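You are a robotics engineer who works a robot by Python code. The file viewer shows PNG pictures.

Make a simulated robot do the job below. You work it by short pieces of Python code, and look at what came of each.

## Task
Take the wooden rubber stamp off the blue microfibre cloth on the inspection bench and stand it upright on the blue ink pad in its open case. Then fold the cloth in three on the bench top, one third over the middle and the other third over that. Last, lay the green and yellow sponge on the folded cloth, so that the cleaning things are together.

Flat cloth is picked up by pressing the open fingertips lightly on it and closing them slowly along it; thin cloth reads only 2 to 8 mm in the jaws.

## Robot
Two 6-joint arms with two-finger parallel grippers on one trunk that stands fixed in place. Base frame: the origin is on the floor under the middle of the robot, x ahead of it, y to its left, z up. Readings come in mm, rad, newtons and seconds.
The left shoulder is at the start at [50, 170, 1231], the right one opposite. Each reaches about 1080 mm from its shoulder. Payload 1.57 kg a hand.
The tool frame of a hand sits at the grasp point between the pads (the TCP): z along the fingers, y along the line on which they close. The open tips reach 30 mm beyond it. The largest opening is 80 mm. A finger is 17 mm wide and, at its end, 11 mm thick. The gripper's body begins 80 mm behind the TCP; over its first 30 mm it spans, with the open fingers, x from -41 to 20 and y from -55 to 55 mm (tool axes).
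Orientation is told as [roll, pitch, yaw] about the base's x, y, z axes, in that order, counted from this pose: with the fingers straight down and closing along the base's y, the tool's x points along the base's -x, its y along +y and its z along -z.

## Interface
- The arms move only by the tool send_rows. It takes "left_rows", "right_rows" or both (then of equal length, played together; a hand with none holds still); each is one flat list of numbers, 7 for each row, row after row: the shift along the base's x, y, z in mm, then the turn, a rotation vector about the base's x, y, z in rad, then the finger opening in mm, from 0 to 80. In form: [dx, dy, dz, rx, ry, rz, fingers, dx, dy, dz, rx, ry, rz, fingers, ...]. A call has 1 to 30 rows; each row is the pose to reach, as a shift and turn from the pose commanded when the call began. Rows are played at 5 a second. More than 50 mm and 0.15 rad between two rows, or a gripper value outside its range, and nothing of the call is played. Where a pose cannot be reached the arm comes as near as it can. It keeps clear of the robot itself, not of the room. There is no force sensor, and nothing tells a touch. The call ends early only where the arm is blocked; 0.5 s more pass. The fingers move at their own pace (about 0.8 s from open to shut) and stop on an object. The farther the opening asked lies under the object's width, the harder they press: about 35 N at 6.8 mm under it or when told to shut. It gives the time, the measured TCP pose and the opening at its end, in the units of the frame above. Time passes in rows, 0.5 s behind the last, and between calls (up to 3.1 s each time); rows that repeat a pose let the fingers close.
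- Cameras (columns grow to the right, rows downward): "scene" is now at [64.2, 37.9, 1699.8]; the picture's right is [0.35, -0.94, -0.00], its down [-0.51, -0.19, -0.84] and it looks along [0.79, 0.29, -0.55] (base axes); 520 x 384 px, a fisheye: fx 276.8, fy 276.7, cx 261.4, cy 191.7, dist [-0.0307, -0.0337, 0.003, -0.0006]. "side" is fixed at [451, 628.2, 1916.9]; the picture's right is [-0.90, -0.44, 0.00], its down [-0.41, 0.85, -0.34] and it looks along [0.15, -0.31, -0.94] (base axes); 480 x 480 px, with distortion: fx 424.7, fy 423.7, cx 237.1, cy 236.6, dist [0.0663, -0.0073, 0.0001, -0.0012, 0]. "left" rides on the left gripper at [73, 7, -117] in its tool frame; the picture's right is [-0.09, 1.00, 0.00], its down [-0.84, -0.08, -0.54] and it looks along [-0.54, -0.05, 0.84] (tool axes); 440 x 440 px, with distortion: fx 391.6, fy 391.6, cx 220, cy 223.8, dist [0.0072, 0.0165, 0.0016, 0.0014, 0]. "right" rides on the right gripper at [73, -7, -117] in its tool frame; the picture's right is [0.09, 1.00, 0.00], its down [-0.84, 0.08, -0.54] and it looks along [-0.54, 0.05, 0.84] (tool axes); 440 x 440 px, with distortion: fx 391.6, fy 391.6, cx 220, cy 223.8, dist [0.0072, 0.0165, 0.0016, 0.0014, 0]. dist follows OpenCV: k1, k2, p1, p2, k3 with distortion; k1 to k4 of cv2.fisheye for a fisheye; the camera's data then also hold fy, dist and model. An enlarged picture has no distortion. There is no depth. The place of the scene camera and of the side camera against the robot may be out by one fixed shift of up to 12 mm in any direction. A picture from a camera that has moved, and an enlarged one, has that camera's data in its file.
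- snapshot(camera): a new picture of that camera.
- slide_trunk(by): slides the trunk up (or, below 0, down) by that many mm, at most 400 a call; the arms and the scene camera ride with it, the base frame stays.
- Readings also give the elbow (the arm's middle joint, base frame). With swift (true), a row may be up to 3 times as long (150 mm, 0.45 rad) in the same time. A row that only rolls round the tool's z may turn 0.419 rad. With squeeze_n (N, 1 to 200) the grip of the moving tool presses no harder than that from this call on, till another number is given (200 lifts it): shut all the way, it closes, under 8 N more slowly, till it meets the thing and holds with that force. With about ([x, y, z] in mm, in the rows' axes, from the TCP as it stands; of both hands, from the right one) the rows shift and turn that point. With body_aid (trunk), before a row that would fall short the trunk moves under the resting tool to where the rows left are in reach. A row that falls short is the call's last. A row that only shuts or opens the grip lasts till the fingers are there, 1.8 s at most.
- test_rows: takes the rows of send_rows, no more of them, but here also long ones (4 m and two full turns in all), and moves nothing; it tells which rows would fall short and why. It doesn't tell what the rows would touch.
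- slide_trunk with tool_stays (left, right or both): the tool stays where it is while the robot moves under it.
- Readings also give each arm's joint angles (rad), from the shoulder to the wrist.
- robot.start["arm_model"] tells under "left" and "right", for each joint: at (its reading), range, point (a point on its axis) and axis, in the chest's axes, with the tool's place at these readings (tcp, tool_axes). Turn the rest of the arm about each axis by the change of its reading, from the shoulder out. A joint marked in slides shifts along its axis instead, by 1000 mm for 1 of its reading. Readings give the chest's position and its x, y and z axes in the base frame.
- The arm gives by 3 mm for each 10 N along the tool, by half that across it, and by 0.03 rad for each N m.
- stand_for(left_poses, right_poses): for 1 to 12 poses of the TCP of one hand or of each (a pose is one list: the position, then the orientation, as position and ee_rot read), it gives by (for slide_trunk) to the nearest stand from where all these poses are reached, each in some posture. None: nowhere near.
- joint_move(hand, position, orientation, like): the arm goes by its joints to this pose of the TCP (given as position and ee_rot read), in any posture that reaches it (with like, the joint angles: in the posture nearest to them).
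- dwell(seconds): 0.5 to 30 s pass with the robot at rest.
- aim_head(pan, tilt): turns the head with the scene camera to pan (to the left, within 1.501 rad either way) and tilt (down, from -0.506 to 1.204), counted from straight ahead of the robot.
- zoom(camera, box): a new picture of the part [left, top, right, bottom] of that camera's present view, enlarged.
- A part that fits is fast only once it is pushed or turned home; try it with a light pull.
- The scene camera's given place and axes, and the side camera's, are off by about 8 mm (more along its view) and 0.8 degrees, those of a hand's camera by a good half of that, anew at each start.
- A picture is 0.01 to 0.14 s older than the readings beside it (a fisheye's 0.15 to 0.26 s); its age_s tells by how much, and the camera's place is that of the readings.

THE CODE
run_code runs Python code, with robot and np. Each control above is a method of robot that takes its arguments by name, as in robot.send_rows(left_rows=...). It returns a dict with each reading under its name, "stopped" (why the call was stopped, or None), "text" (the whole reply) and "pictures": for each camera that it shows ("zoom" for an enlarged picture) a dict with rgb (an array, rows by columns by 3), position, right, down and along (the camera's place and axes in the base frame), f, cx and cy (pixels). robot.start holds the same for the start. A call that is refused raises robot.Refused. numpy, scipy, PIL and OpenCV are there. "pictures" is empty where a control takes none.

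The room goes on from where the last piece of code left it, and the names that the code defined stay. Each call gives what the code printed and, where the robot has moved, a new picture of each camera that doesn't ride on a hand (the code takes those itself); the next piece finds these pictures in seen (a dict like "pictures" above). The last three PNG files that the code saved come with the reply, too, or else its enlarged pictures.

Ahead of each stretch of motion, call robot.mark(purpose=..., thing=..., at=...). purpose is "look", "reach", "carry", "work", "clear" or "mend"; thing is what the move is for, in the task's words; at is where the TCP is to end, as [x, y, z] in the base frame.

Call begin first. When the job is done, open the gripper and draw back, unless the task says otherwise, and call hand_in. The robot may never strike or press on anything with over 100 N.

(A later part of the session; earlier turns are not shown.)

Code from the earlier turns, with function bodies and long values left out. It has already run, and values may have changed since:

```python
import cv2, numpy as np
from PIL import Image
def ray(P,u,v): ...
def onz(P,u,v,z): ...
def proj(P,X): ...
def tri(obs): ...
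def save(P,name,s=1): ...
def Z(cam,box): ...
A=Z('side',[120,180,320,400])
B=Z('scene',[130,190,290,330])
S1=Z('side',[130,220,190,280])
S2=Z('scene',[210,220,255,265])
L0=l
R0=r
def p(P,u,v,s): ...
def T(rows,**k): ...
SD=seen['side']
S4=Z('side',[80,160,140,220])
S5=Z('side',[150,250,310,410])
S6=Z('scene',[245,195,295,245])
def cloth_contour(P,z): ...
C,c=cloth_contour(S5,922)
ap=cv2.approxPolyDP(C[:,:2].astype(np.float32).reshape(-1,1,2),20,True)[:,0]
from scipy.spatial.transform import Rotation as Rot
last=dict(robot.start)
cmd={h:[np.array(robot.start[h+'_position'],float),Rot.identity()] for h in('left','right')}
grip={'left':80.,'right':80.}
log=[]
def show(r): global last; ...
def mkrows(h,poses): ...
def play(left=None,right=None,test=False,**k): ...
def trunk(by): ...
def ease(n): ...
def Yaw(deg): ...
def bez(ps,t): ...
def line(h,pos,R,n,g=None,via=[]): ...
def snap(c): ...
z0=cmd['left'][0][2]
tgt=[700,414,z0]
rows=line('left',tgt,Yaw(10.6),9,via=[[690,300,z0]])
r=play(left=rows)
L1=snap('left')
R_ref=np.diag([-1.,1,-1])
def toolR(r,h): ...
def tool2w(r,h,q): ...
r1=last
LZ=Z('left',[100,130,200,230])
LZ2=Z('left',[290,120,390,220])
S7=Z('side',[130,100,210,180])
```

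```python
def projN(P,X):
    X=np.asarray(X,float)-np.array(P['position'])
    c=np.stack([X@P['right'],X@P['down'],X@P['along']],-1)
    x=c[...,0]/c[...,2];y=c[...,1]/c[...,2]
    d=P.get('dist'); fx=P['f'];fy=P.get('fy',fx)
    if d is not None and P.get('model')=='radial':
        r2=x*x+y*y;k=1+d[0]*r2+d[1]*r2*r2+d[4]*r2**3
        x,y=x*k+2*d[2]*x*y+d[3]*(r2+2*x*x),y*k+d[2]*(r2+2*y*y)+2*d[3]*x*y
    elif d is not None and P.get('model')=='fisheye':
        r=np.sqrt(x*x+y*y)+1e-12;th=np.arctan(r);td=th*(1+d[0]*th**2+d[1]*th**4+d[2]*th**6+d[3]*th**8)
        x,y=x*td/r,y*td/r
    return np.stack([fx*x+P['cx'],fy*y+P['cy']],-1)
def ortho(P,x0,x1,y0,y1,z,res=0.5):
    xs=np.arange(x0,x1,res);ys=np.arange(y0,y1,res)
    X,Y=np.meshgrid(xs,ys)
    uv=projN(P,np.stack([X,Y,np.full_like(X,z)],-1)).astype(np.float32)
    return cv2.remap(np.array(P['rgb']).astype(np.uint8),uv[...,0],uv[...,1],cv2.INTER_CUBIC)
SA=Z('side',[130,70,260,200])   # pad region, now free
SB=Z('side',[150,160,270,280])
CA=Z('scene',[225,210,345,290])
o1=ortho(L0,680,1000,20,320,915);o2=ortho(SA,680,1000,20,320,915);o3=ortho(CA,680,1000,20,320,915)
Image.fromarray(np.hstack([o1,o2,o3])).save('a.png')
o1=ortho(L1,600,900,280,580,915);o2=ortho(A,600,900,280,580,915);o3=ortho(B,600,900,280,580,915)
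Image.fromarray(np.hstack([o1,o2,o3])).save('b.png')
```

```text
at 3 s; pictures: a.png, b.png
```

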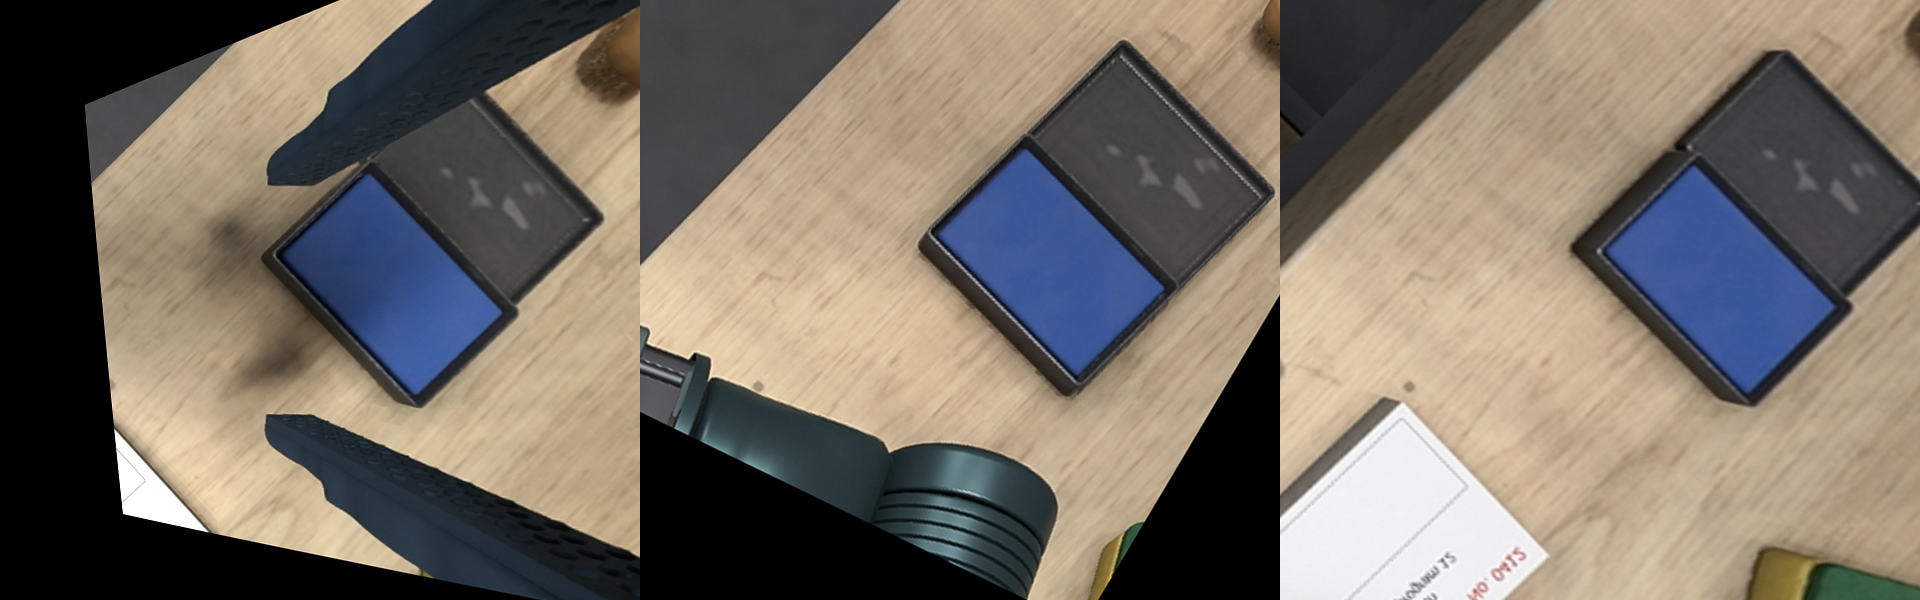

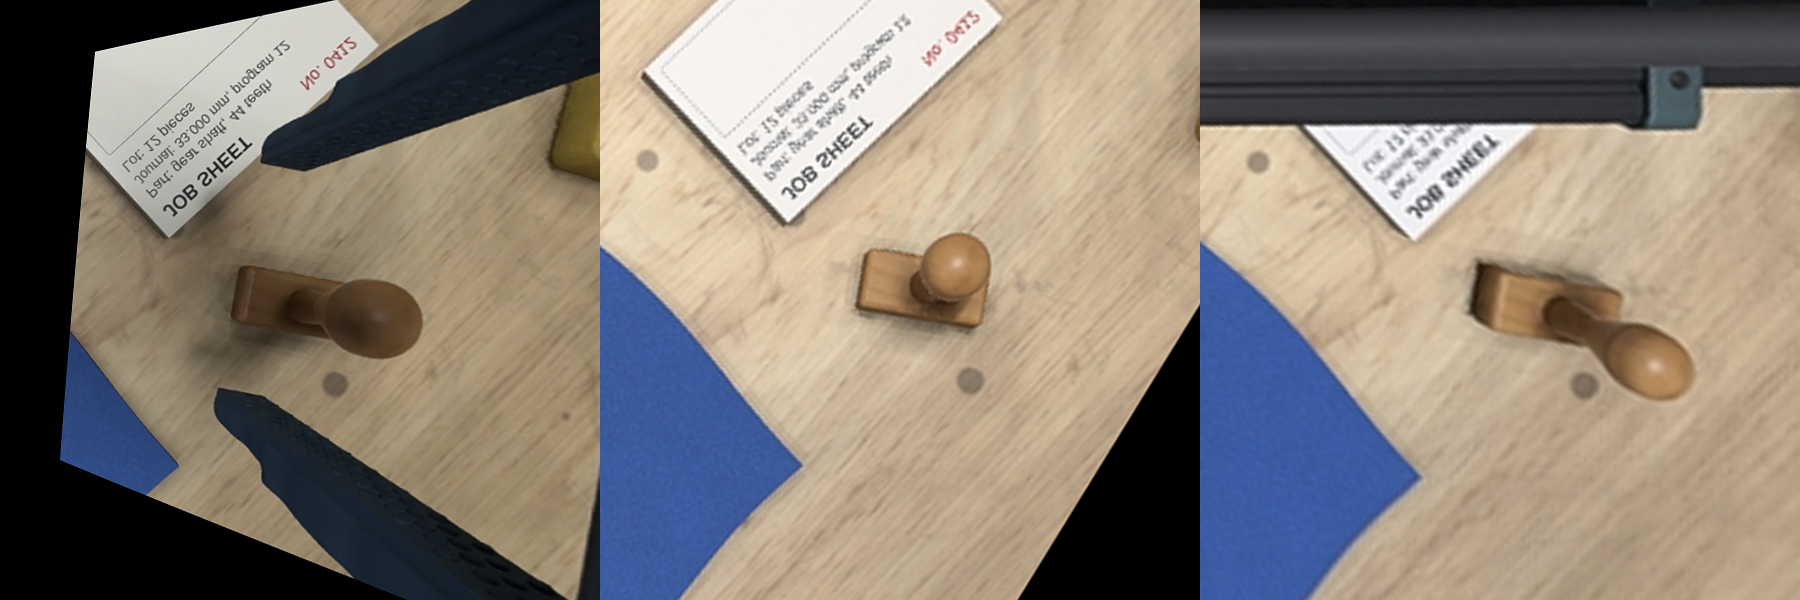

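```python
from scipy.optimize import least_squares
def woodmask(o):
    o=o.astype(float);r,g,b=o[...,0],o[...,1],o[...,2]
    m=(r>70)&(r-b>0.10*r)&(r-b<0.42*r)&(r>=g)&(g>b)
    m=cv2.morphologyEx(m.astype(np.uint8),cv2.MORPH_CLOSE,np.ones((5,5),np.uint8))
    return cv2.erode(m,np.ones((13,13),np.uint8))
def hp(o,s1=1.5,s2=8):
    g=np.log(cv2.cvtColor(o,cv2.COLOR_RGB2GRAY).astype(np.float32)+5)
    return cv2.GaussianBlur(g,(0,0),s1)-cv2.GaussianBlur(g,(0,0),s2)
def match(P,Q,box,z,Pc=None,Qc=None,w=28,sr=50,step=24,thr=0.7,res=0.5):
    Pc=Pc or P;Qc=Qc or Q
    x0,x1,y0,y1=box
    a=ortho(Pc,*box,z,res);b=ortho(Qc,*box,z,res)
    ma,mb=woodmask(a),woodmask(b);ha,hb=hp(a),hp(b)
    out=[]
    for v in range(w,a.shape[0]-w,step):
        for u in range(w,a.shape[1]-w,step):
            if not ma[v-w:v+w+1,u-w:u+w+1].all():continue
            va,ua=max(0,v-w-sr),max(0,u-w-sr)
            win=hb[va:v+w+sr+1,ua:u+w+sr+1]
            cc=cv2.matchTemplate(win,ha[v-w:v+w+1,u-w:u+w+1],cv2.TM_CCOEFF_NORMED)
            j,i=np.unravel_index(cc.argmax(),cc.shape)
            if cc[j,i]<thr or j in(0,cc.shape[0]-1) or i in(0,cc.shape[1]-1):continue
            g=np.array([cc[j,i+1]-cc[j,i-1],cc[j+1,i]-cc[j-1,i]])/2
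            H=np.array([[cc[j,i+1]-2*cc[j,i]+cc[j,i-1],0],[0,cc[j+1,i]-2*cc[j,i]+cc[j-1,i]]])
            H[0,1]=H[1,0]=(cc[j+1,i+1]+cc[j-1,i-1]-cc[j+1,i-1]-cc[j-1,i+1])/4
            d=-np.linalg.solve(H,g)
            if np.abs(d).max()>1.5:continue
            u2,v2=ua+i+w+d[0],va+j+w+d[1]
            if not mb[int(v2)-w:int(v2)+w,int(u2)-w:int(u2)+w].all():continue
            out.append((projN(Pc,[x0+u*res,y0+v*res,z]),projN(Qc,[x0+u2*res,y0+v2*res,z])))
    return out
def camvec(P,u,v):
    o,r=ray(P,u,v);M=np.array([P['right'],P['down'],P['along']]);return np.linalg.solve(M.T,r)
CAMS=['left','right','side','scene']
def corr(P,cam,x):
    i=CAMS.index(cam);e=x[6*i:6*i+6]
    M=np.array([P['right'],P['down'],P['along']]).T
    Q=dict(P);Q['position']=np.array(P['position'])+M@e[:3]
    M2=M@Rot.from_rotvec(e[3:]/1000).as_matrix()
    Q['right'],Q['down'],Q['along']=M2.T
    return Q
pairs=[] # (P,camP,Q,camQ,vecsP,vecsQ)
def addpair(P,cp,Q,cq,box,z,x=None,**k):
    m=match(P,Q,box,z,corr(P,cp,x) if x is not None else None,corr(Q,cq,x) if x is not None else None,**k)
    print(cp,cq,len(m))
    if len(m)>=3: pairs.append((P,cp,Q,cq,np.array([camvec(P,*a) for a,b in m]),np.array([camvec(Q,*b) for a,b in m])))
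def hit(P,vec,z):
    M=np.array([P['right'],P['down'],P['along']]);d=vec@M
    return P['position']+d*((z-P['position'][2])/d[:,2])[:,None]
fixed=[] # (P,cam,X,uv,sigma_px)
def addtips(P,h,pix,g=80,sig=0.7):
    # tool frame from the camera's own nominal pose
    M=np.array([P['right'],P['down'],P['along']]).T
    Mt,pt=MOUNT[h]
    Rw=M@Mt.T;o=P['position']-Rw@pt
    for q,uv in pix: fixed.append((P,h,o+Rw@np.array(q,float),np.array(uv),sig))
def mount(P,r,h):
    M=np.array([P['right'],P['down'],P['along']]).T;Rw=toolR(r,h)
    return Rw.T@M,Rw.T@(P['position']-np.array(r[h+'_position']))
np.set_printoptions(precision=4,suppress=True)
print(mount(L0,robot.start,'left'),mount(L1,r1,'left'),mount(R0,robot.start,'right'),sep='\n')
np.set_printoptions(precision=1,suppress=True)
RZ1=Z('right',[55,125,155,225]);save(RZ1,'a.png',1.5)
RZ2=Z('right',[280,140,380,240]);save(RZ2,'b.png',1.5)
```

```text
(array([[-0.0925, -0.8362, -0.5406],
       [ 0.9957, -0.0776, -0.0503],
       [ 0.    , -0.543 ,  0.8397]]), array([  73.9281,    6.7737, -117.3524]))
(array([[-0.0937, -0.8371, -0.539 ],
       [ 0.9956, -0.0795, -0.0495],
       [-0.0015, -0.5412,  0.8409]]), array([  74.5071,    6.7221, -118.7   ]))
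(array([[ 0.0922, -0.8362, -0.5407],
       [ 0.9957,  0.0784,  0.0484],
       [ 0.002 , -0.5428,  0.8398]]), array([  71.8   ,   -7.0831, -116.9071]))
at 3 s; pictures: a.png, b.png
```

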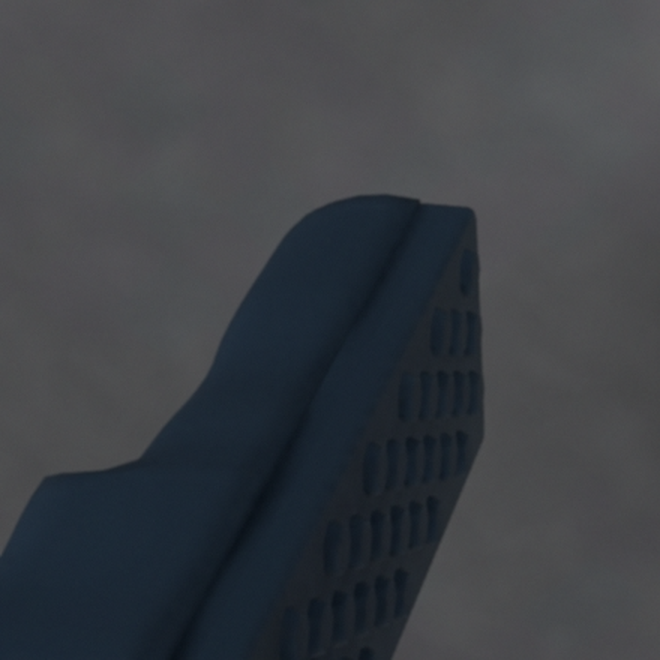

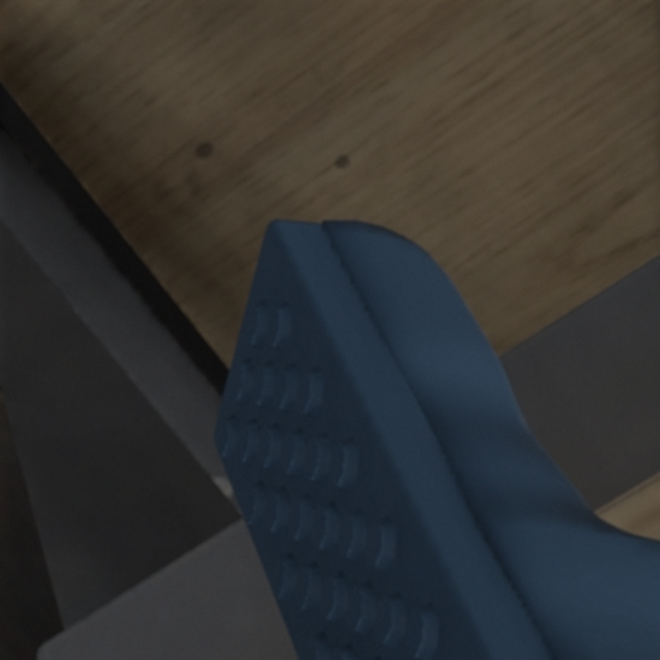

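```python
def ortho_M(s):
    al=np.array([-0.540,-0.0498*s,0.8403]);al/=np.linalg.norm(al)
    ri=np.array([-0.0922*s,0.9957,0]);ri-=al*(ri@al);ri/=np.linalg.norm(ri)
    return np.array([ri,np.cross(al,ri),al]).T
MOUNT={'left':(ortho_M(1),np.array([73.,7,-117])),'right':(ortho_M(-1),np.array([73.,-7,-117]))}
def px(u,v,s): return ((u+.5)/s-.5,(v+.5)/s-.5)
fixed=[];pairs=[]
hw=8.1
addtips(LZ,'left',[((hw,-40,30),px(183,270,1.5)),((-hw,-40,30),px(239,490,1.5))],sig=3)
addtips(LZ2,'left',[((hw,40,30),px(220,217,1.5)),((-hw,40,30),px(209,460,1.5))],sig=3)
addtips(RZ1,'right',[((hw,-40,30),px(474,207,1.5)),((-hw,-40,30),px(484,440,1.5))],sig=3)
addtips(RZ2,'right',[((hw,40,30),px(270,221,1.5)),((-hw,40,30),px(215,440,1.5))],sig=3)
addpair(L0,'left',SA,'side',(720,1000,20,320),912)
addpair(L0,'left',CA,'scene',(720,1000,20,320),912)
addpair(SA,'side',CA,'scene',(680,1050,-50,350),918,step=40)
addpair(L1,'left',A,'side',(600,900,280,580),912)
addpair(L1,'left',B,'scene',(600,900,280,580),912)
addpair(A,'side',B,'scene',(400,900,280,780),918,step=40)
addpair(R0,'right',SA,'side',(800,1050,-200,50),912,thr=0.6)
def resid(x,detail=False):
    zb=x[24];res=[]
    for i,c in enumerate(CAMS):
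        sp,sr=(3,5) if i<2 else (10,10)
        res.append(x[6*i:6*i+3]/sp);res.append(x[6*i+3:6*i+6]/sr)
    for P,c,X,uv,s in fixed: res.append((projN(corr(P,c,x),X)-uv)/s)
    for k,(P,cp,Q,cq,a,b) in enumerate(pairs):
        d=(hit(corr(P,cp,x),a,zb)-hit(corr(Q,cq,x),b,zb))[:,:2]
        # each pair may slide a little (pose noise), its shape counts more
        m=np.median(d,0) if detail else d.mean(0)
        if detail: print(cp,cq,len(d),'mean',np.round(m,2),'med abs',np.round(np.median(np.abs(d-m),0),2))
        res.append(m/0.7);res.append(((d-m)/0.4).ravel())
    return np.concatenate(res)
def fit(x0):
    global pairs
    s=least_squares(resid,x0,loss='soft_l1',f_scale=2)
    new=[]
    for (P,cp,Q,cq,a,b) in pairs:
        d=(hit(corr(P,cp,s.x),a,s.x[24])-hit(corr(Q,cq,s.x),b,s.x[24]))[:,:2]
        k=np.linalg.norm(d-np.median(d,0),axis=1)<1.5
        if k.sum()>=3:new.append((P,cp,Q,cq,a[k],b[k]))
    pairs=new
    s=least_squares(resid,s.x,loss='soft_l1',f_scale=2)
    sd=np.sqrt(np.diag(np.linalg.inv(s.jac.T@s.jac)))
    resid(s.x,True)
    for i,c in enumerate(CAMS):print(c,s.x[6*i:6*i+6],'+-',sd[6*i:6*i+6])
    print('bench',s.x[24],'+-',sd[24])
    print([np.round(projN(corr(P,c,s.x),X)-uv,1) for P,c,X,uv,_ in fixed])
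    return s.x
x=fit(np.r_[np.zeros(24),915.])
def cp_(P,c,u,v,s): return p(corr(P,c,x),u,v,s)
print('knob',tri([cp_(S1,'side',320,318,1.5),cp_(S2,'scene',378,321,1.5),cp_(L1,'left',494,509,2)]))
```

```text
left side 33
left scene 41
side scene 48
left side 41
left scene 13
side scene 92
right side 3
left side 33 mean [-0.1 -0.3] med abs [0.1 0.1]
left scene 41 mean [-0.2 -0.1] med abs [0.2 0.1]
side scene 46 mean [-0.   0.3] med abs [0. 0.]
left side 41 mean [0.  0.3] med abs [0.1 0.1]
left scene 13 mean [ 0.3 -0. ] med abs [0.3 0.2]
side scene 92 mean [-0.1 -0.3] med abs [0.1 0.1]
right side 3 mean [-0.1  0.2] med abs [0.1 0. ]
left [-1.3  0.1 -0.8 -1.3 -8.6  4.2] +- [0.4 0.3 0.6 1.6 2.2 1.7]
right [-1.3 -1.4 -2.  -4.3  1.6 -1.4] +- [0.8 0.6 0.6 3.1 4.2 2.8]
side [  4.5   8.5   4.9   1.   -0.  -11.4] +- [2.5 2.  2.3 1.8 2.2 1.8]
scene [-2.1  7.8 -3.4 -9.1 -3.7 -9.4] +- [2.2 1.  1.8 0.8 2.1 1.1]
bench 897.677170938472 +- 0.7156546121556506
[array([-0.3,  0.4]), array([-0.5,  2.1]), array([0.1, 1.1]), array([ 0.4, -4. ]), array([0.5, 0.8]), array([-0.3, -0.2]), array([ 0.5, -1. ]), array([-0.8,  0.1])]
knob (array([752.9, 428.8, 959. ]), [0.39129857419252567, 0.564420690631418, 0.4686602277407042])
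at 3 s; pictures: none, as the robot has not moved
```

```python
padpts=[]
for n,a,b in [('padA',(222,562),(609,511)),('padB',(170,386),(492,614)),('padC',(546,465),(376,348)),('padD',(486,295),(272,479))]:
    X,e=tri([cp_(S7,'side',*a,1.5),cp_(L0,'left',*b,2)]);print(n,X,np.round(e,1));padpts.append(X)
print('rim',tri([cp_(S7,'side',216,571,1.5),cp_(L0,'left',620,512,2)]))
print('stamp base',[onz(*cp_(S1,'side',*b,1.5),913) for b in [(198,418),(483,494),(525,368),(360,390)]],[onz(*cp_(L1,'left',*b,2),913) for b in [(436,343),(527,336)]])
padpts=np.array(padpts);print(padpts.mean(0))
# the best estimate of the commanded poses
z0=cmd['left'][0][2]
tgt=[752.5,429,z0]
robot.mark(purpose='reach',thing='wooden rubber stamp',at=[752.5,429,959])
play(left=line('left',tgt,Yaw(10.6),3,g=60))
trunk(-49.5)
L2=snap('left');save(L2,'l.png',2)
print('knob in L2',projN(corr(L2,'left',x),[752.9,428.8,959])*2+.5)
```

```text
padA [891.9 215.6 908.8] [0. 0.]
padB [935.  171.8 911.4] [0. 0.]
padC [822.6 143.2 907.3] [0.1 0.1]
padD [865.6 101.6 911.3] [0.2 0.2]
rim (array([891.7, 219.3, 909.8]), [0.1568221017840288, 0.1568221017840139])
stamp base [array([778.9, 448.9, 913. ]), array([718.7, 437. , 913. ]), array([724.3, 409.6, 913. ]), array([752.2, 428.9, 913. ])] [array([727.2, 411.3, 913. ]), array([722.8, 438.1, 913. ])]
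[878.8 158.1 909.7]
t 4.0 stopped None chest [3.5, 1.1, 1230.4]
  left [752.8, 428.7, 1008.3] [-0.001, 0.005, 0.189] grip 59.9 q [0.353, 0.0, 0.154, 0.194, -0.002, -1.574, -0.164] | cmd [ 752.5  429.  1009.5]
  right [793.0, -169.4, 1008.1] [0.001, 0.002, 0.0] grip 80.0 q [0.0, 0.0, 0.18, 0.162, 0.0, -1.571, 0.0] | cmd [ 793.  -169.4 1008. ]
t 5.1 stopped None chest [2.6, 0.4, 1180.3]
  left [752.1, 429.7, 959.7] [-0.001, 0.003, 0.189] grip 59.9 q [0.353, 0.0, 0.154, 0.194, 0.0, -1.573, -0.164] | cmd [752.5 429.  960. ]
  right [793.2, -169.9, 959.1] [0.001, 0.002, 0.0] grip 80.0 q [0.0, 0.0, 0.18, 0.162, 0.0, -1.571, 0.0] | cmd [ 793.  -169.4  958.5]
knob in L2 [453.5 436.4]
at 5 s; pictures: scene, side, l.png
```

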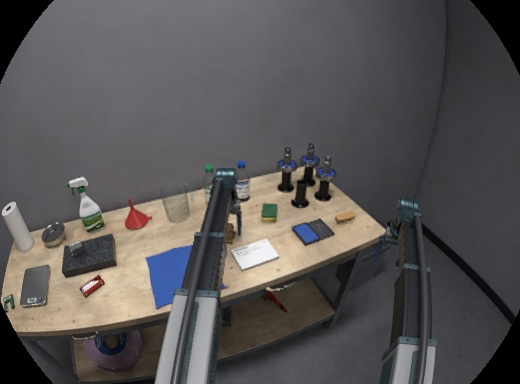

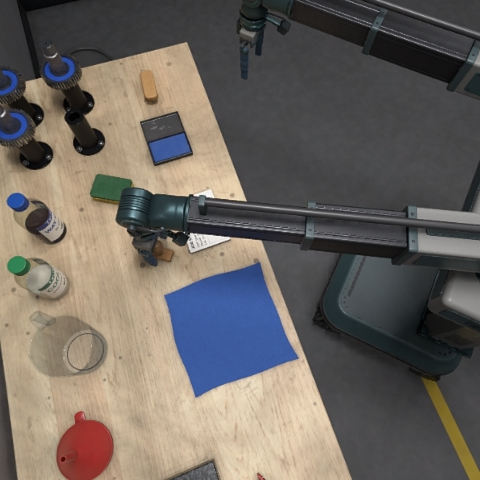

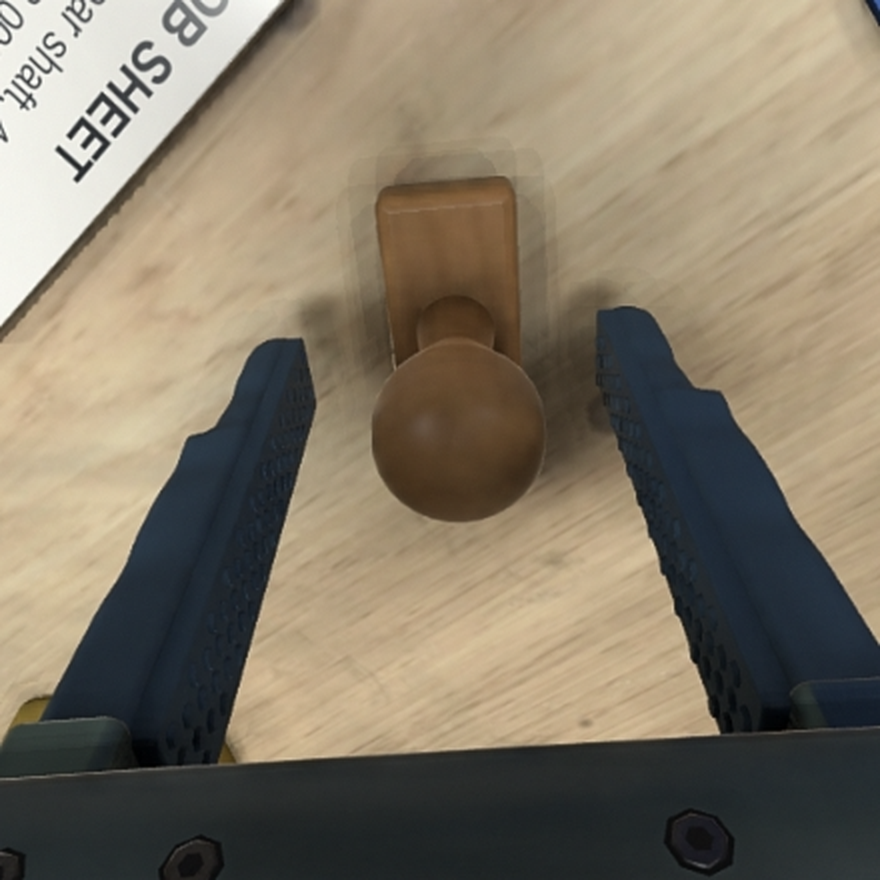

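```python
addpair(L2,'left',A,'side',(650,900,300,560),898,x=x,sr=12)
addpair(L2,'left',L1,'left',(650,900,300,560),898,x=x,sr=12)
x=fit(x)
pos,R=cmd['left']
r=play(left=[(pos,R,24)],squeeze_n=22)
L3=snap('left');save(L3,'l.png',2)
```

```text
left side 22
left left 29
left side 33 mean [-0.2 -0.4] med abs [0.1 0.1]
left scene 41 mean [-0.3 -0. ] med abs [0.2 0.1]
side scene 45 mean [-0.   0.4] med abs [0. 0.]
left side 41 mean [0.3 0.1] med abs [0.1 0.1]
left scene 13 mean [ 0.5 -0.2] med abs [0.3 0.2]
side scene 92 mean [-0.1 -0.2] med abs [0.1 0.1]
right side 3 mean [-0.1  0.3] med abs [0.  0.1]
left side 22 mean [-0.3  0.4] med abs [0.1 0.1]
left left 29 mean [-0.8  0.5] med abs [0.1 0. ]
left [-1.5  0.2 -0.8 -0.4 -7.7  3.8] +- [0.4 0.3 0.6 1.4 2.  1.6]
right [-1.1 -1.4 -2.  -4.2  0.7 -1.2] +- [0.7 0.6 0.6 3.1 4.1 2.8]
side [  4.3   9.    3.7   1.2   0.4 -12.2] +- [2.4 2.  2.  1.7 2.2 1.7]
scene [-1.4  7.7 -4.4 -9.2 -4.6 -9.7] +- [2.1 1.  1.6 0.8 2.  1. ]
bench 897.2187326956779 +- 0.6513891598622497
[array([-0.3,  0.1]), array([-0.6,  2. ]), array([0.1, 1.4]), array([ 0.3, -3.8]), array([0.5, 0.9]), array([-0.3, -0.1]), array([ 0.6, -1.1]), array([-0.7,  0. ])]
t 7.3 stopped None chest [2.7, 0.4, 1180.3]
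  left [752.0, 429.8, 959.6] [0.0, 0.0, 0.189] grip 29.8 q [0.354, 0.0, 0.154, 0.194, 0.0, -1.571, -0.164] | cmd [752.5 429.  960. ]
  right [793.4, -170.0, 959.0] [0.001, 0.002, 0.0] grip 80.0 q [0.0, 0.0, 0.18, 0.162, 0.0, -1.571, 0.0] | cmd [ 793.  -169.4  958.5]
at 7 s; pictures: scene, side, l.png
```

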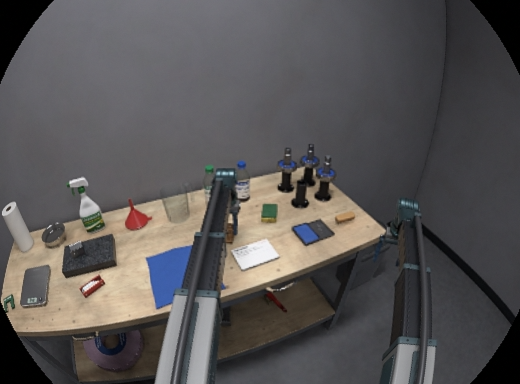

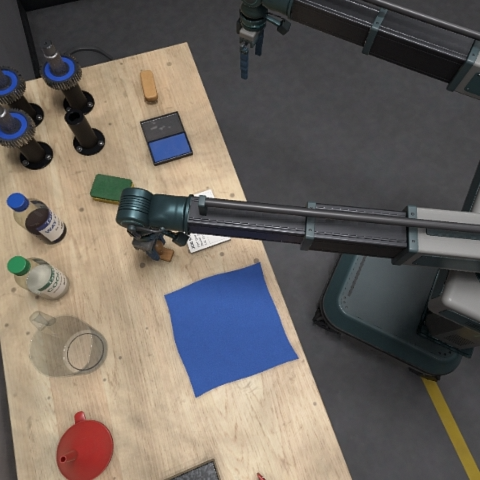

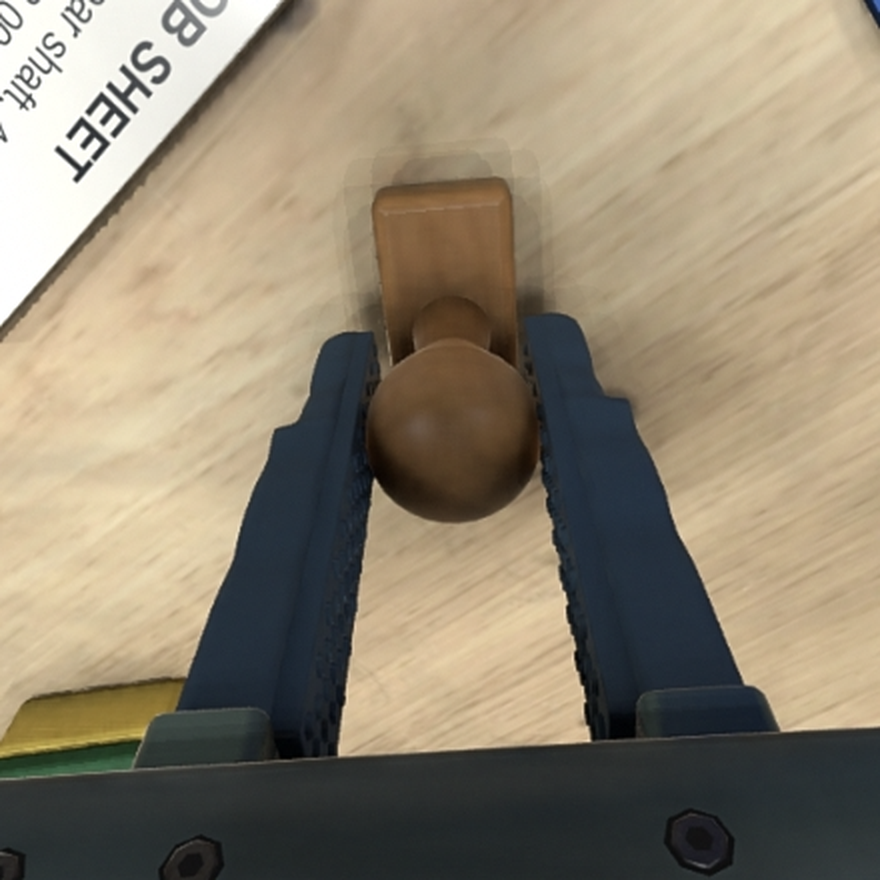

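```python
robot.mark(purpose='carry',thing='wooden rubber stamp',at=[878.5,158,972])
trunk(32)
z0=cmd['left'][0][2]
play(left=line('left',[878.5,158,z0],Yaw(45.8),10))
L4=snap('left');save(L4,'l.png',2)
S8=Z('scene',[285,200,345,260]);save(S8,'a.png',1.5)
```

```text
t 8.3 stopped None chest [2.8, 1.2, 1212.9]
  left [753.2, 429.8, 990.4] [0.0, 0.002, 0.189] grip 29.8 q [0.354, 0.0, 0.154, 0.194, 0.0, -1.573, -0.164] | cmd [752.5 429.  992. ]
  right [793.8, -169.5, 991.1] [0.001, 0.002, 0.0] grip 80.0 q [0.0, 0.0, 0.18, 0.162, 0.0, -1.571, 0.0] | cmd [ 793.  -169.4  990.5]
t 10.8 stopped None chest [2.9, 0.7, 1212.9]
  left [879.5, 157.3, 989.9] [0.004, 0.0, 0.798] grip 24.4 q [-0.016, 0.0, 0.195, 0.232, -0.002, -1.571, 0.819] | cmd [878.5 158.  992. ]
  right [793.7, -170.0, 991.0] [0.001, 0.002, 0.0] grip 80.0 q [0.0, 0.0, 0.18, 0.162, 0.0, -1.571, 0.0] | cmd [ 793.  -169.4  990.5]
at 11 s; pictures: scene, side, l.png, a.png
```

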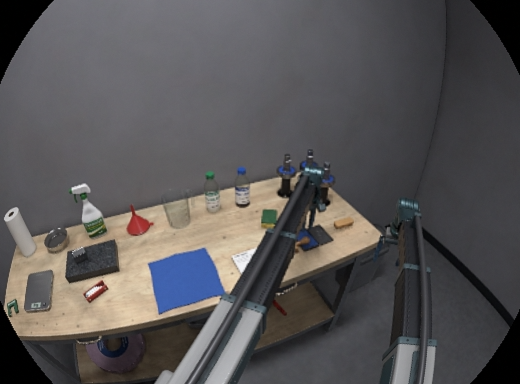

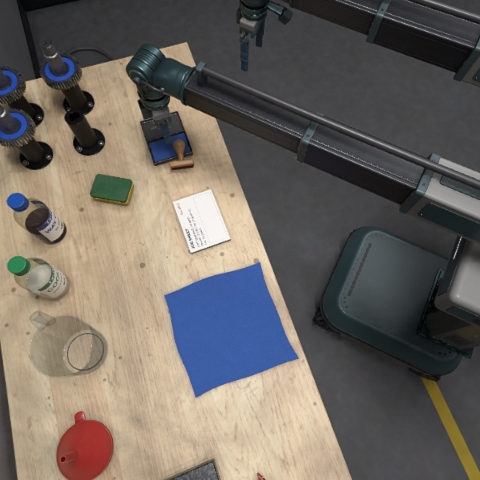

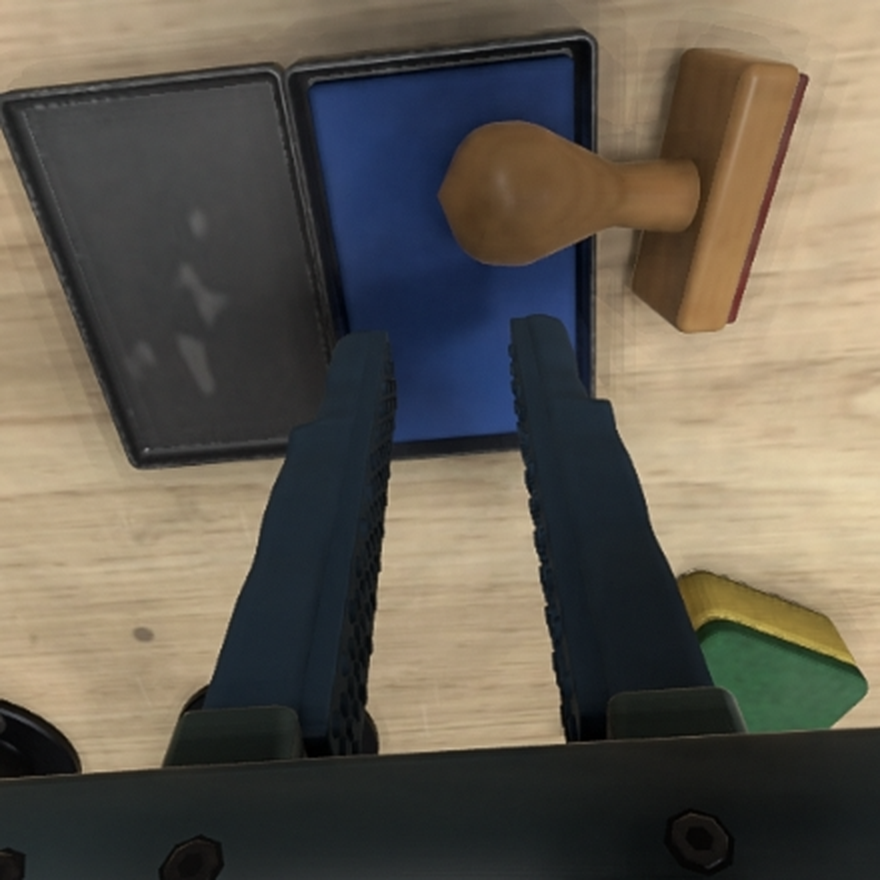

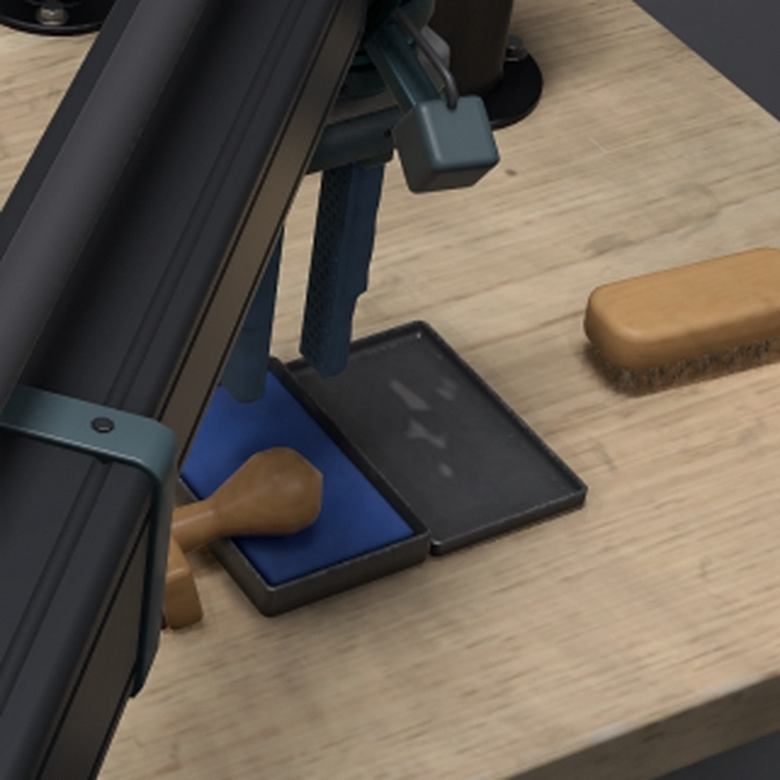

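```python
r4=last
S9=Z('side',[155,125,210,180]);save(S9,'a.png',1.7)
LZ4=Z('left',[200,0,420,220]);save(LZ4,'b.png',2)
S10=Z('scene',[285,225,325,265]);save(S10,'c.png',1.5)
SE=Z('side',[90,90,250,250])
addpair(L4,'left',SE,'side',(750,1100,20,400),898,x=x,sr=12)
x=fit(x)
```

```text
left side 44
left side 33 mean [ 0.  -0.5] med abs [0.1 0.1]
left scene 41 mean [-0.1 -0.1] med abs [0.2 0.1]
side scene 45 mean [-0.1  0.4] med abs [0. 0.]
left side 41 mean [0.2 0.1] med abs [0.2 0.1]
left scene 13 mean [ 0.5 -0.2] med abs [0.3 0.2]
side scene 92 mean [-0.2 -0.1] med abs [0.1 0.1]
right side 3 mean [0.1 0.1] med abs [0.1 0.1]
left side 22 mean [-0.2  0.4] med abs [0.1 0. ]
left left 29 mean [-0.6  0.4] med abs [0.1 0. ]
left side 44 mean [-0.7  0.4] med abs [0.1 0.1]
left [-1.6  0.5 -0.9  1.5 -6.9  4.5] +- [0.3 0.3 0.5 1.1 1.4 1.4]
right [-1.5 -1.2 -2.  -3.2  2.6 -1.8] +- [0.7 0.5 0.6 2.9 4.  2.8]
side [  3.3   8.6   4.    0.7   1.5 -12.5] +- [1.7 1.3 1.7 1.1 1.5 1.5]
scene [-1.1  7.8 -3.7 -9.3 -5.  -9.4] +- [1.7 1.  1.5 0.8 1.6 0.9]
bench 897.3981797392064 +- 0.5977244559163646
[array([0.3, 0.5]), array([-0. ,  2.3]), array([-0.1,  1.2]), array([ 0.3, -4. ]), array([0.5, 0.6]), array([-0.5, -0.3]), array([ 0.5, -0.7]), array([-0.9,  0.4])]
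at 11 s; pictures: a.png, b.png, c.png
```

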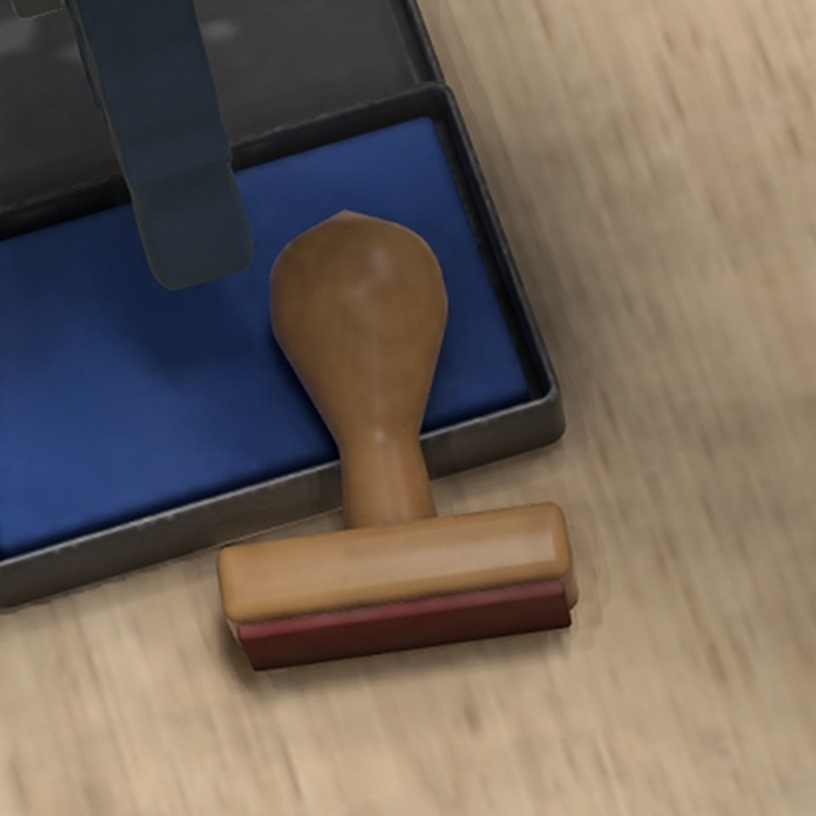

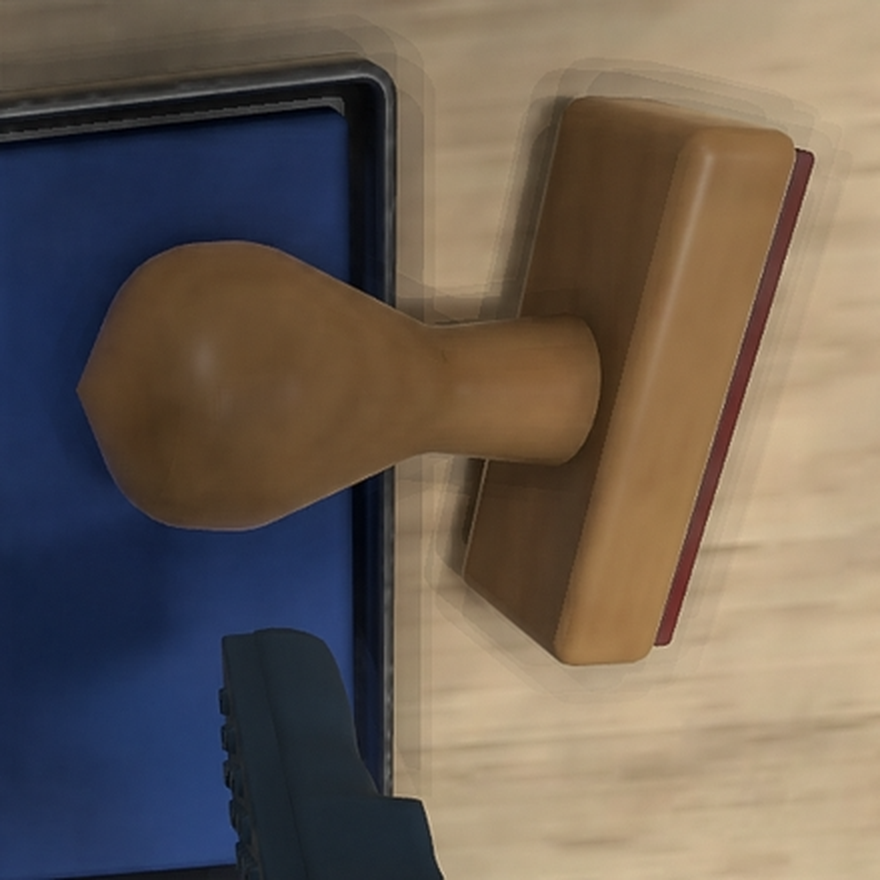

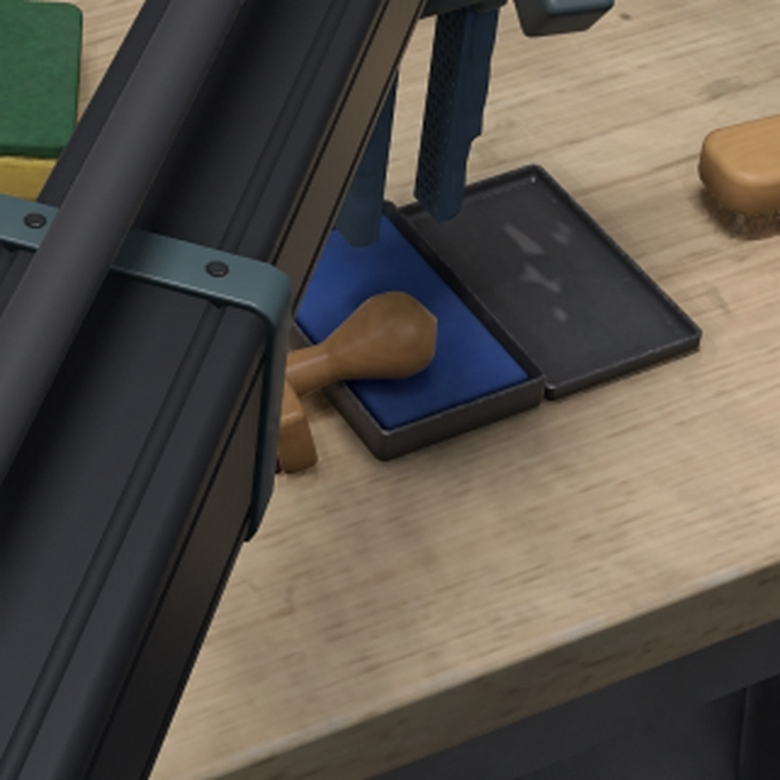

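```python
tip,e=tri([cp_(S9,'side',346,210,1.7),cp_(LZ4,'left',77,390,2),cp_(S10,'scene',437,321,1.5)]);print('tip',tip,e)
ra,e=tri([cp_(S9,'side',562,582,1.7),cp_(LZ4,'left',814,152,2)]);print('rubber top near',ra,e)
rb,e=tri([cp_(S9,'side',240,630,1.7),cp_(LZ4,'left',671,645,2)]);print('rubber top far',rb,e)
nk,e=tri([cp_(S9,'side',381,440,1.7),cp_(LZ4,'left',430,388,2)]);print('waist',nk,e)
kn,e=tri([cp_(S9,'side',359,303,1.7),cp_(LZ4,'left',222,385,2),cp_(S10,'scene',393,336,1.5)]);print('knob',kn,e)
for n,a,b in [('rim corner',(556,394),(380,66)),('pad corner',(529,403),(343,109))]:
    print(n,tri([cp_(S9,'side',*a,1.7),cp_(LZ4,'left',*b,2)]))
print('pad D',tri([cp_(S9,'side',431,118,1.7),cp_(L4,'left',311,86,2),cp_(S10,'scene',527,378,1.5)]))
b=(rb-ra);print(np.linalg.norm(b),np.degrees(np.arctan2(b[1],b[0])))
a=tip-nk;print(a,np.linalg.norm(a),np.degrees(np.arctan2(a[1],a[0])),np.degrees(np.arcsin(a[2]/np.linalg.norm(a))))
a=a/np.linalg.norm(a)
print('along axis from rubber face: tip',(tip-ra)@a,'knob',(kn-ra)@a,'waist',(nk-ra)@a)
print('rubber lower corners',onz(*cp_(S9,'side',571,626,1.7),900),onz(*cp_(S9,'side',254,670,1.7),900))
print('waist width',np.linalg.norm(onz(*cp_(S9,'side',341,445,1.7),nk[2])-onz(*cp_(S9,'side',421,436,1.7),nk[2])),'foot',np.linalg.norm(onz(*cp_(S9,'side',344,526,1.7),nk[2]-3)-onz(*cp_(S9,'side',437,516,1.7),nk[2]-3)))
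q=onz(*cp_(S9,'side',390,524,1.7),925);print('base top face at',(q-ra)@a)
```

```text
tip [861.3 136.5 931.4] [0.1124418487916777, 0.41942866214685365, 0.3564349205872325]
rubber top near [792.6 182.3 925. ] [0.3371076097492911, 0.33710760974923204]
rubber top far [838.6 216.3 925. ] [0.2960294947266669, 0.29602949472673346]
waist [836.4 170.3 921.8] [0.1852367873278307, 0.18523678732783827]
knob [851.3 150.  927.6] [0.27137787169461336, 0.3361719319812567, 0.16274161098008177]
rim corner (array([816.5, 143.2, 912.3]), [0.3399370485254848, 0.3399370485255791])
pad corner (array([822.1, 144.2, 906.5]), [0.34824139638787555, 0.3482413963878953])
pad D (array([865.7, 101.5, 910.6]), [0.14175962347889065, 0.16228000281757562, 0.15929869422950904])
57.167014842540254 36.45459935675278
[ 24.9 -33.8   9.6] 43.02494078996512 -53.593337795564985 12.876143824781556
along axis from rubber face: tip 77.1553237161417 knob 59.90755490564158 waist 34.13038292617657
rubber lower corners [795.9 178.3 900. ] [842.6 211.8 900. ]
waist width 14.31556052296811 foot 16.602591333329393
base top face at 16.28026400690134
at 11 s; pictures: none, as the robot has not moved
```

```python
def camtcp(P,h):
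    M=np.array([P['right'],P['down'],P['along']]).T;Mt,pt=MOUNT[h];Rw=M@Mt.T
    return P['position']-Rw@pt,Rw
for P in (L0,L1,L2,L3,L4): 
    t,Rw=camtcp(P,'left');print(t,np.round(Rot.from_matrix(Rw@R_ref).as_euler('xyz'),4).tolist())
print(camtcp(R0,'right')[0])
cmd['left'][0][2]-=1.2
def dvec(R): return R.apply([0,0,-1.])
def wz(h): return cmd[h][0][2]-220*dvec(cmd[h][1])[2]
def YP(yaw,pitch): return Rot.from_euler('z',yaw,degrees=True)*Rot.from_euler('y',pitch,degrees=True)
def tippose(h,xy,R,g,zw=None):
    d=dvec(R);zw=wz(h) if zw is None else zw
    return (np.array([xy[0]-30*d[0],xy[1]-30*d[1],zw+220*d[2]]),R,g)
def tipof(h): return cmd[h][0]+30*dvec(cmd[h][1])
def yp(h):
    e=cmd[h][1].as_euler('ZYX',degrees=True);return e[0],e[1]
def sweep(h,xy,yaw,pitch,n,g=None,via=[],ts=None):
    t0=tipof(h)[:2];y0,p0=yp(h);g=grip[h] if g is None else g
    return [tippose(h,bez([t0]+list(via)+[xy],t),YP(y0+(yaw-y0)*t,p0+(pitch-p0)*t),g) for t in (ease(n) if ts is None else ts)]
def steps(h,ps):
    pp=[cmd[h]]+[q[:2] for q in ps]
    return max(np.linalg.norm(b[0]-a[0]) for a,b in zip(pp,pp[1:])),max((b[1]*a[1].inv()).magnitude() for a,b in zip(pp,pp[1:]))
rows=sweep('left',(822.4,189.6),-53.6,30,16,g=80)
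print(steps('left',rows),rows[-1][0]);play(left=rows,test=True)
# dry test of the righting turn
r2=[tippose('left',bez([(822.4,189.6),(878,158)],t),YP(-53.6+9.1*t,30-77.1*t),0) for t in ease(12)]
play(left=rows+r2,test=True)
```

```text
[ 793.   169.1 1009.9] [-0.0003, 0.0012, 0.0006]
[ 699.8  413.1 1009.3] [0.0014, 0.0011, 0.1794]
[752.3 428.7 960. ] [0.0008, 0.0032, 0.1892]
[752.3 428.8 959.9] [0.0004, 0.0023, 0.1891]
[879.3 155.9 991.9] [0.0031, -0.0001, 0.8026]
[ 794.3 -169.7 1008. ]
(np.float64(4.8819864428386905), 0.1450031454698162) [ 831.3  177.5 1020.3]
TEST every row is in reach
TEST every row is in reach
at 11 s; pictures: scene, side
```

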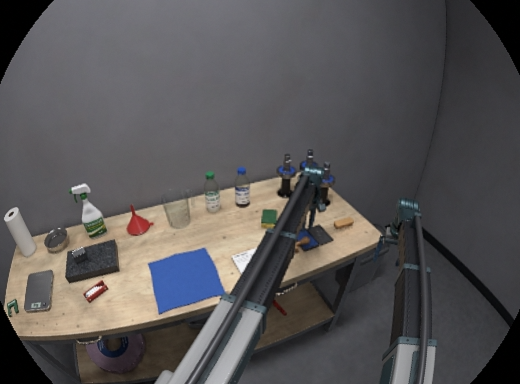

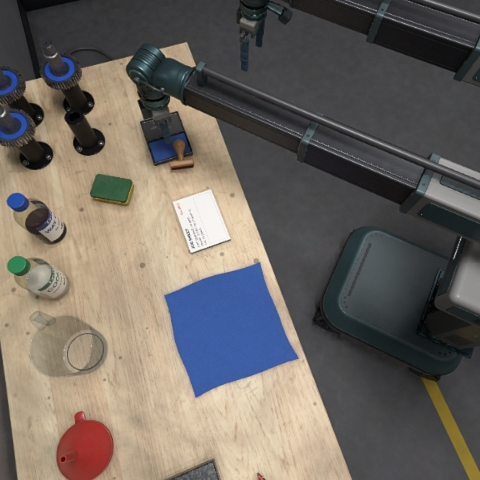

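```python
cmd['left'][0][2]+=1.2
rows=sweep('left',(822.4,189.6),-53.6,30,16,g=80)
robot.mark(purpose='mend',thing='wooden rubber stamp',at=[831.3,177.5,940.6])
r=play(left=rows,squeeze_n=200)
L5=snap('left');save(L5,'l.png',2)
t,Rw=camtcp(L5,'left');print('tcp',t,'tip',t+30*Rw[:,2],Rot.from_matrix(Rw@R_ref).as_euler('ZYX',degrees=True))
Pc=corr(L5,'left',x)
for n,X in [('tip',tip),('ra',ra),('rb',rb),('waist',nk)]: print(n,projN(Pc,X)*2+.5)
```

```text
t 14.3 stopped None chest [1.5, 0.5, 1213.5]
  left [831.8, 177.0, 1020.3] [-0.002, 0.525, -0.942] grip 80.2 q [-0.096, 0.0, 0.223, 0.227, -0.408, -1.909, -0.915] | cmd [ 831.3  177.5 1021.5]
  right [793.3, -171.4, 990.4] [0.001, 0.002, 0.0] grip 80.0 q [0.0, 0.0, 0.18, 0.162, 0.0, -1.571, 0.0] | cmd [ 793.  -169.4  990.5]
tcp [ 832.3  176.6 1022.4] tip [823.5 188.7 996.4] [-53.8  30.1  -0. ]
tip [477.7 592.5]
ra [362.9 340.5]
rb [552.8 322.3]
waist [466.1 449.7]
at 14 s; pictures: scene, side, l.png
```

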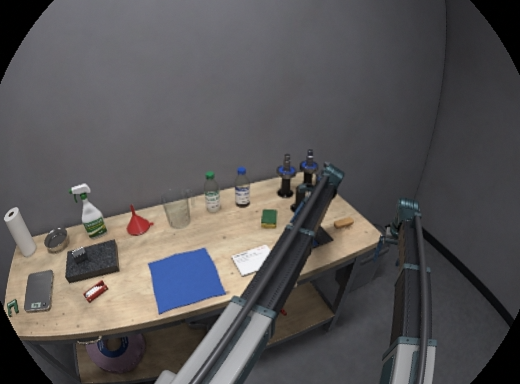

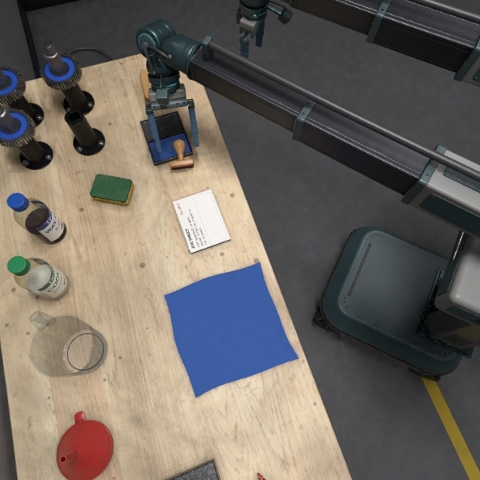

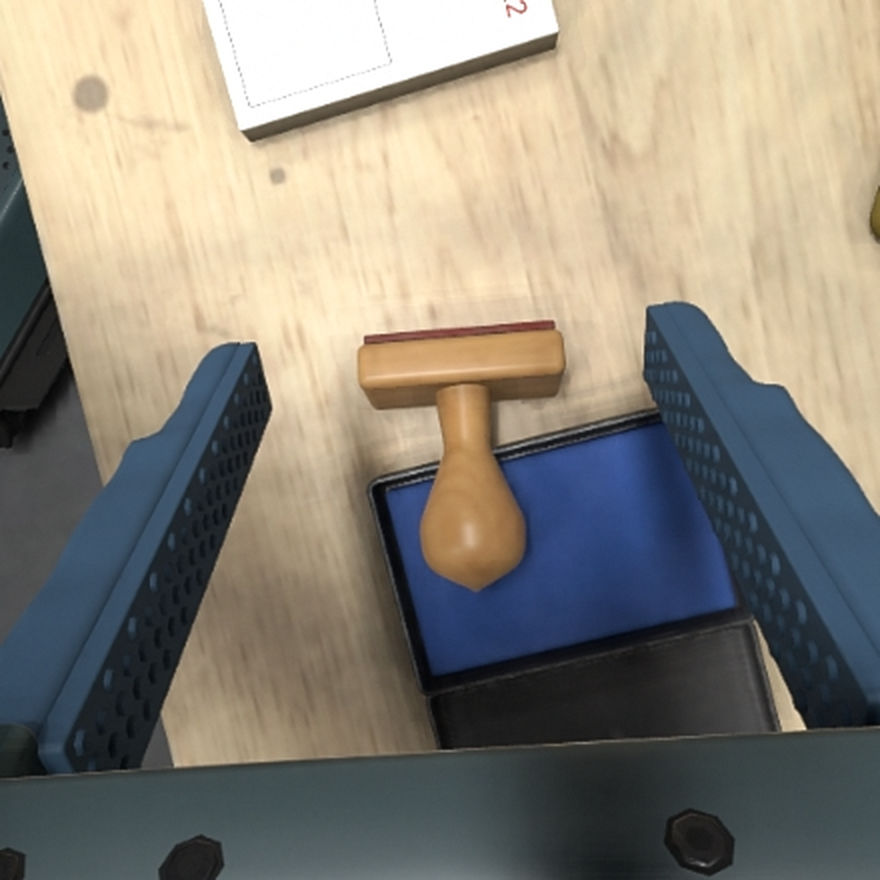

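```python
trunk(-82)
L6=snap('left');save(L6,'l.png',2)
t,Rw=camtcp(L6,'left');print('tcp',t,'tip',t+30*Rw[:,2])
S9=Z('side',[155,125,210,180]);save(S9,'a.png',1.7)
```

```text
t 15.8 stopped None chest [1.6, -0.7, 1130.4]
  left [831.3, 177.6, 939.8] [-0.002, 0.525, -0.941] grip 80.2 q [-0.096, 0.0, 0.222, 0.227, -0.407, -1.909, -0.913] | cmd [831.3 177.5 939.5]
  right [793.9, -171.0, 909.9] [0.001, 0.002, 0.0] grip 80.0 q [0.0, 0.0, 0.18, 0.162, 0.0, -1.571, 0.0] | cmd [ 793.  -169.4  908.5]
tcp [831.1 178.  939.4] tip [822.2 190.1 913.4]
at 16 s; pictures: scene, side, l.png, a.png
```

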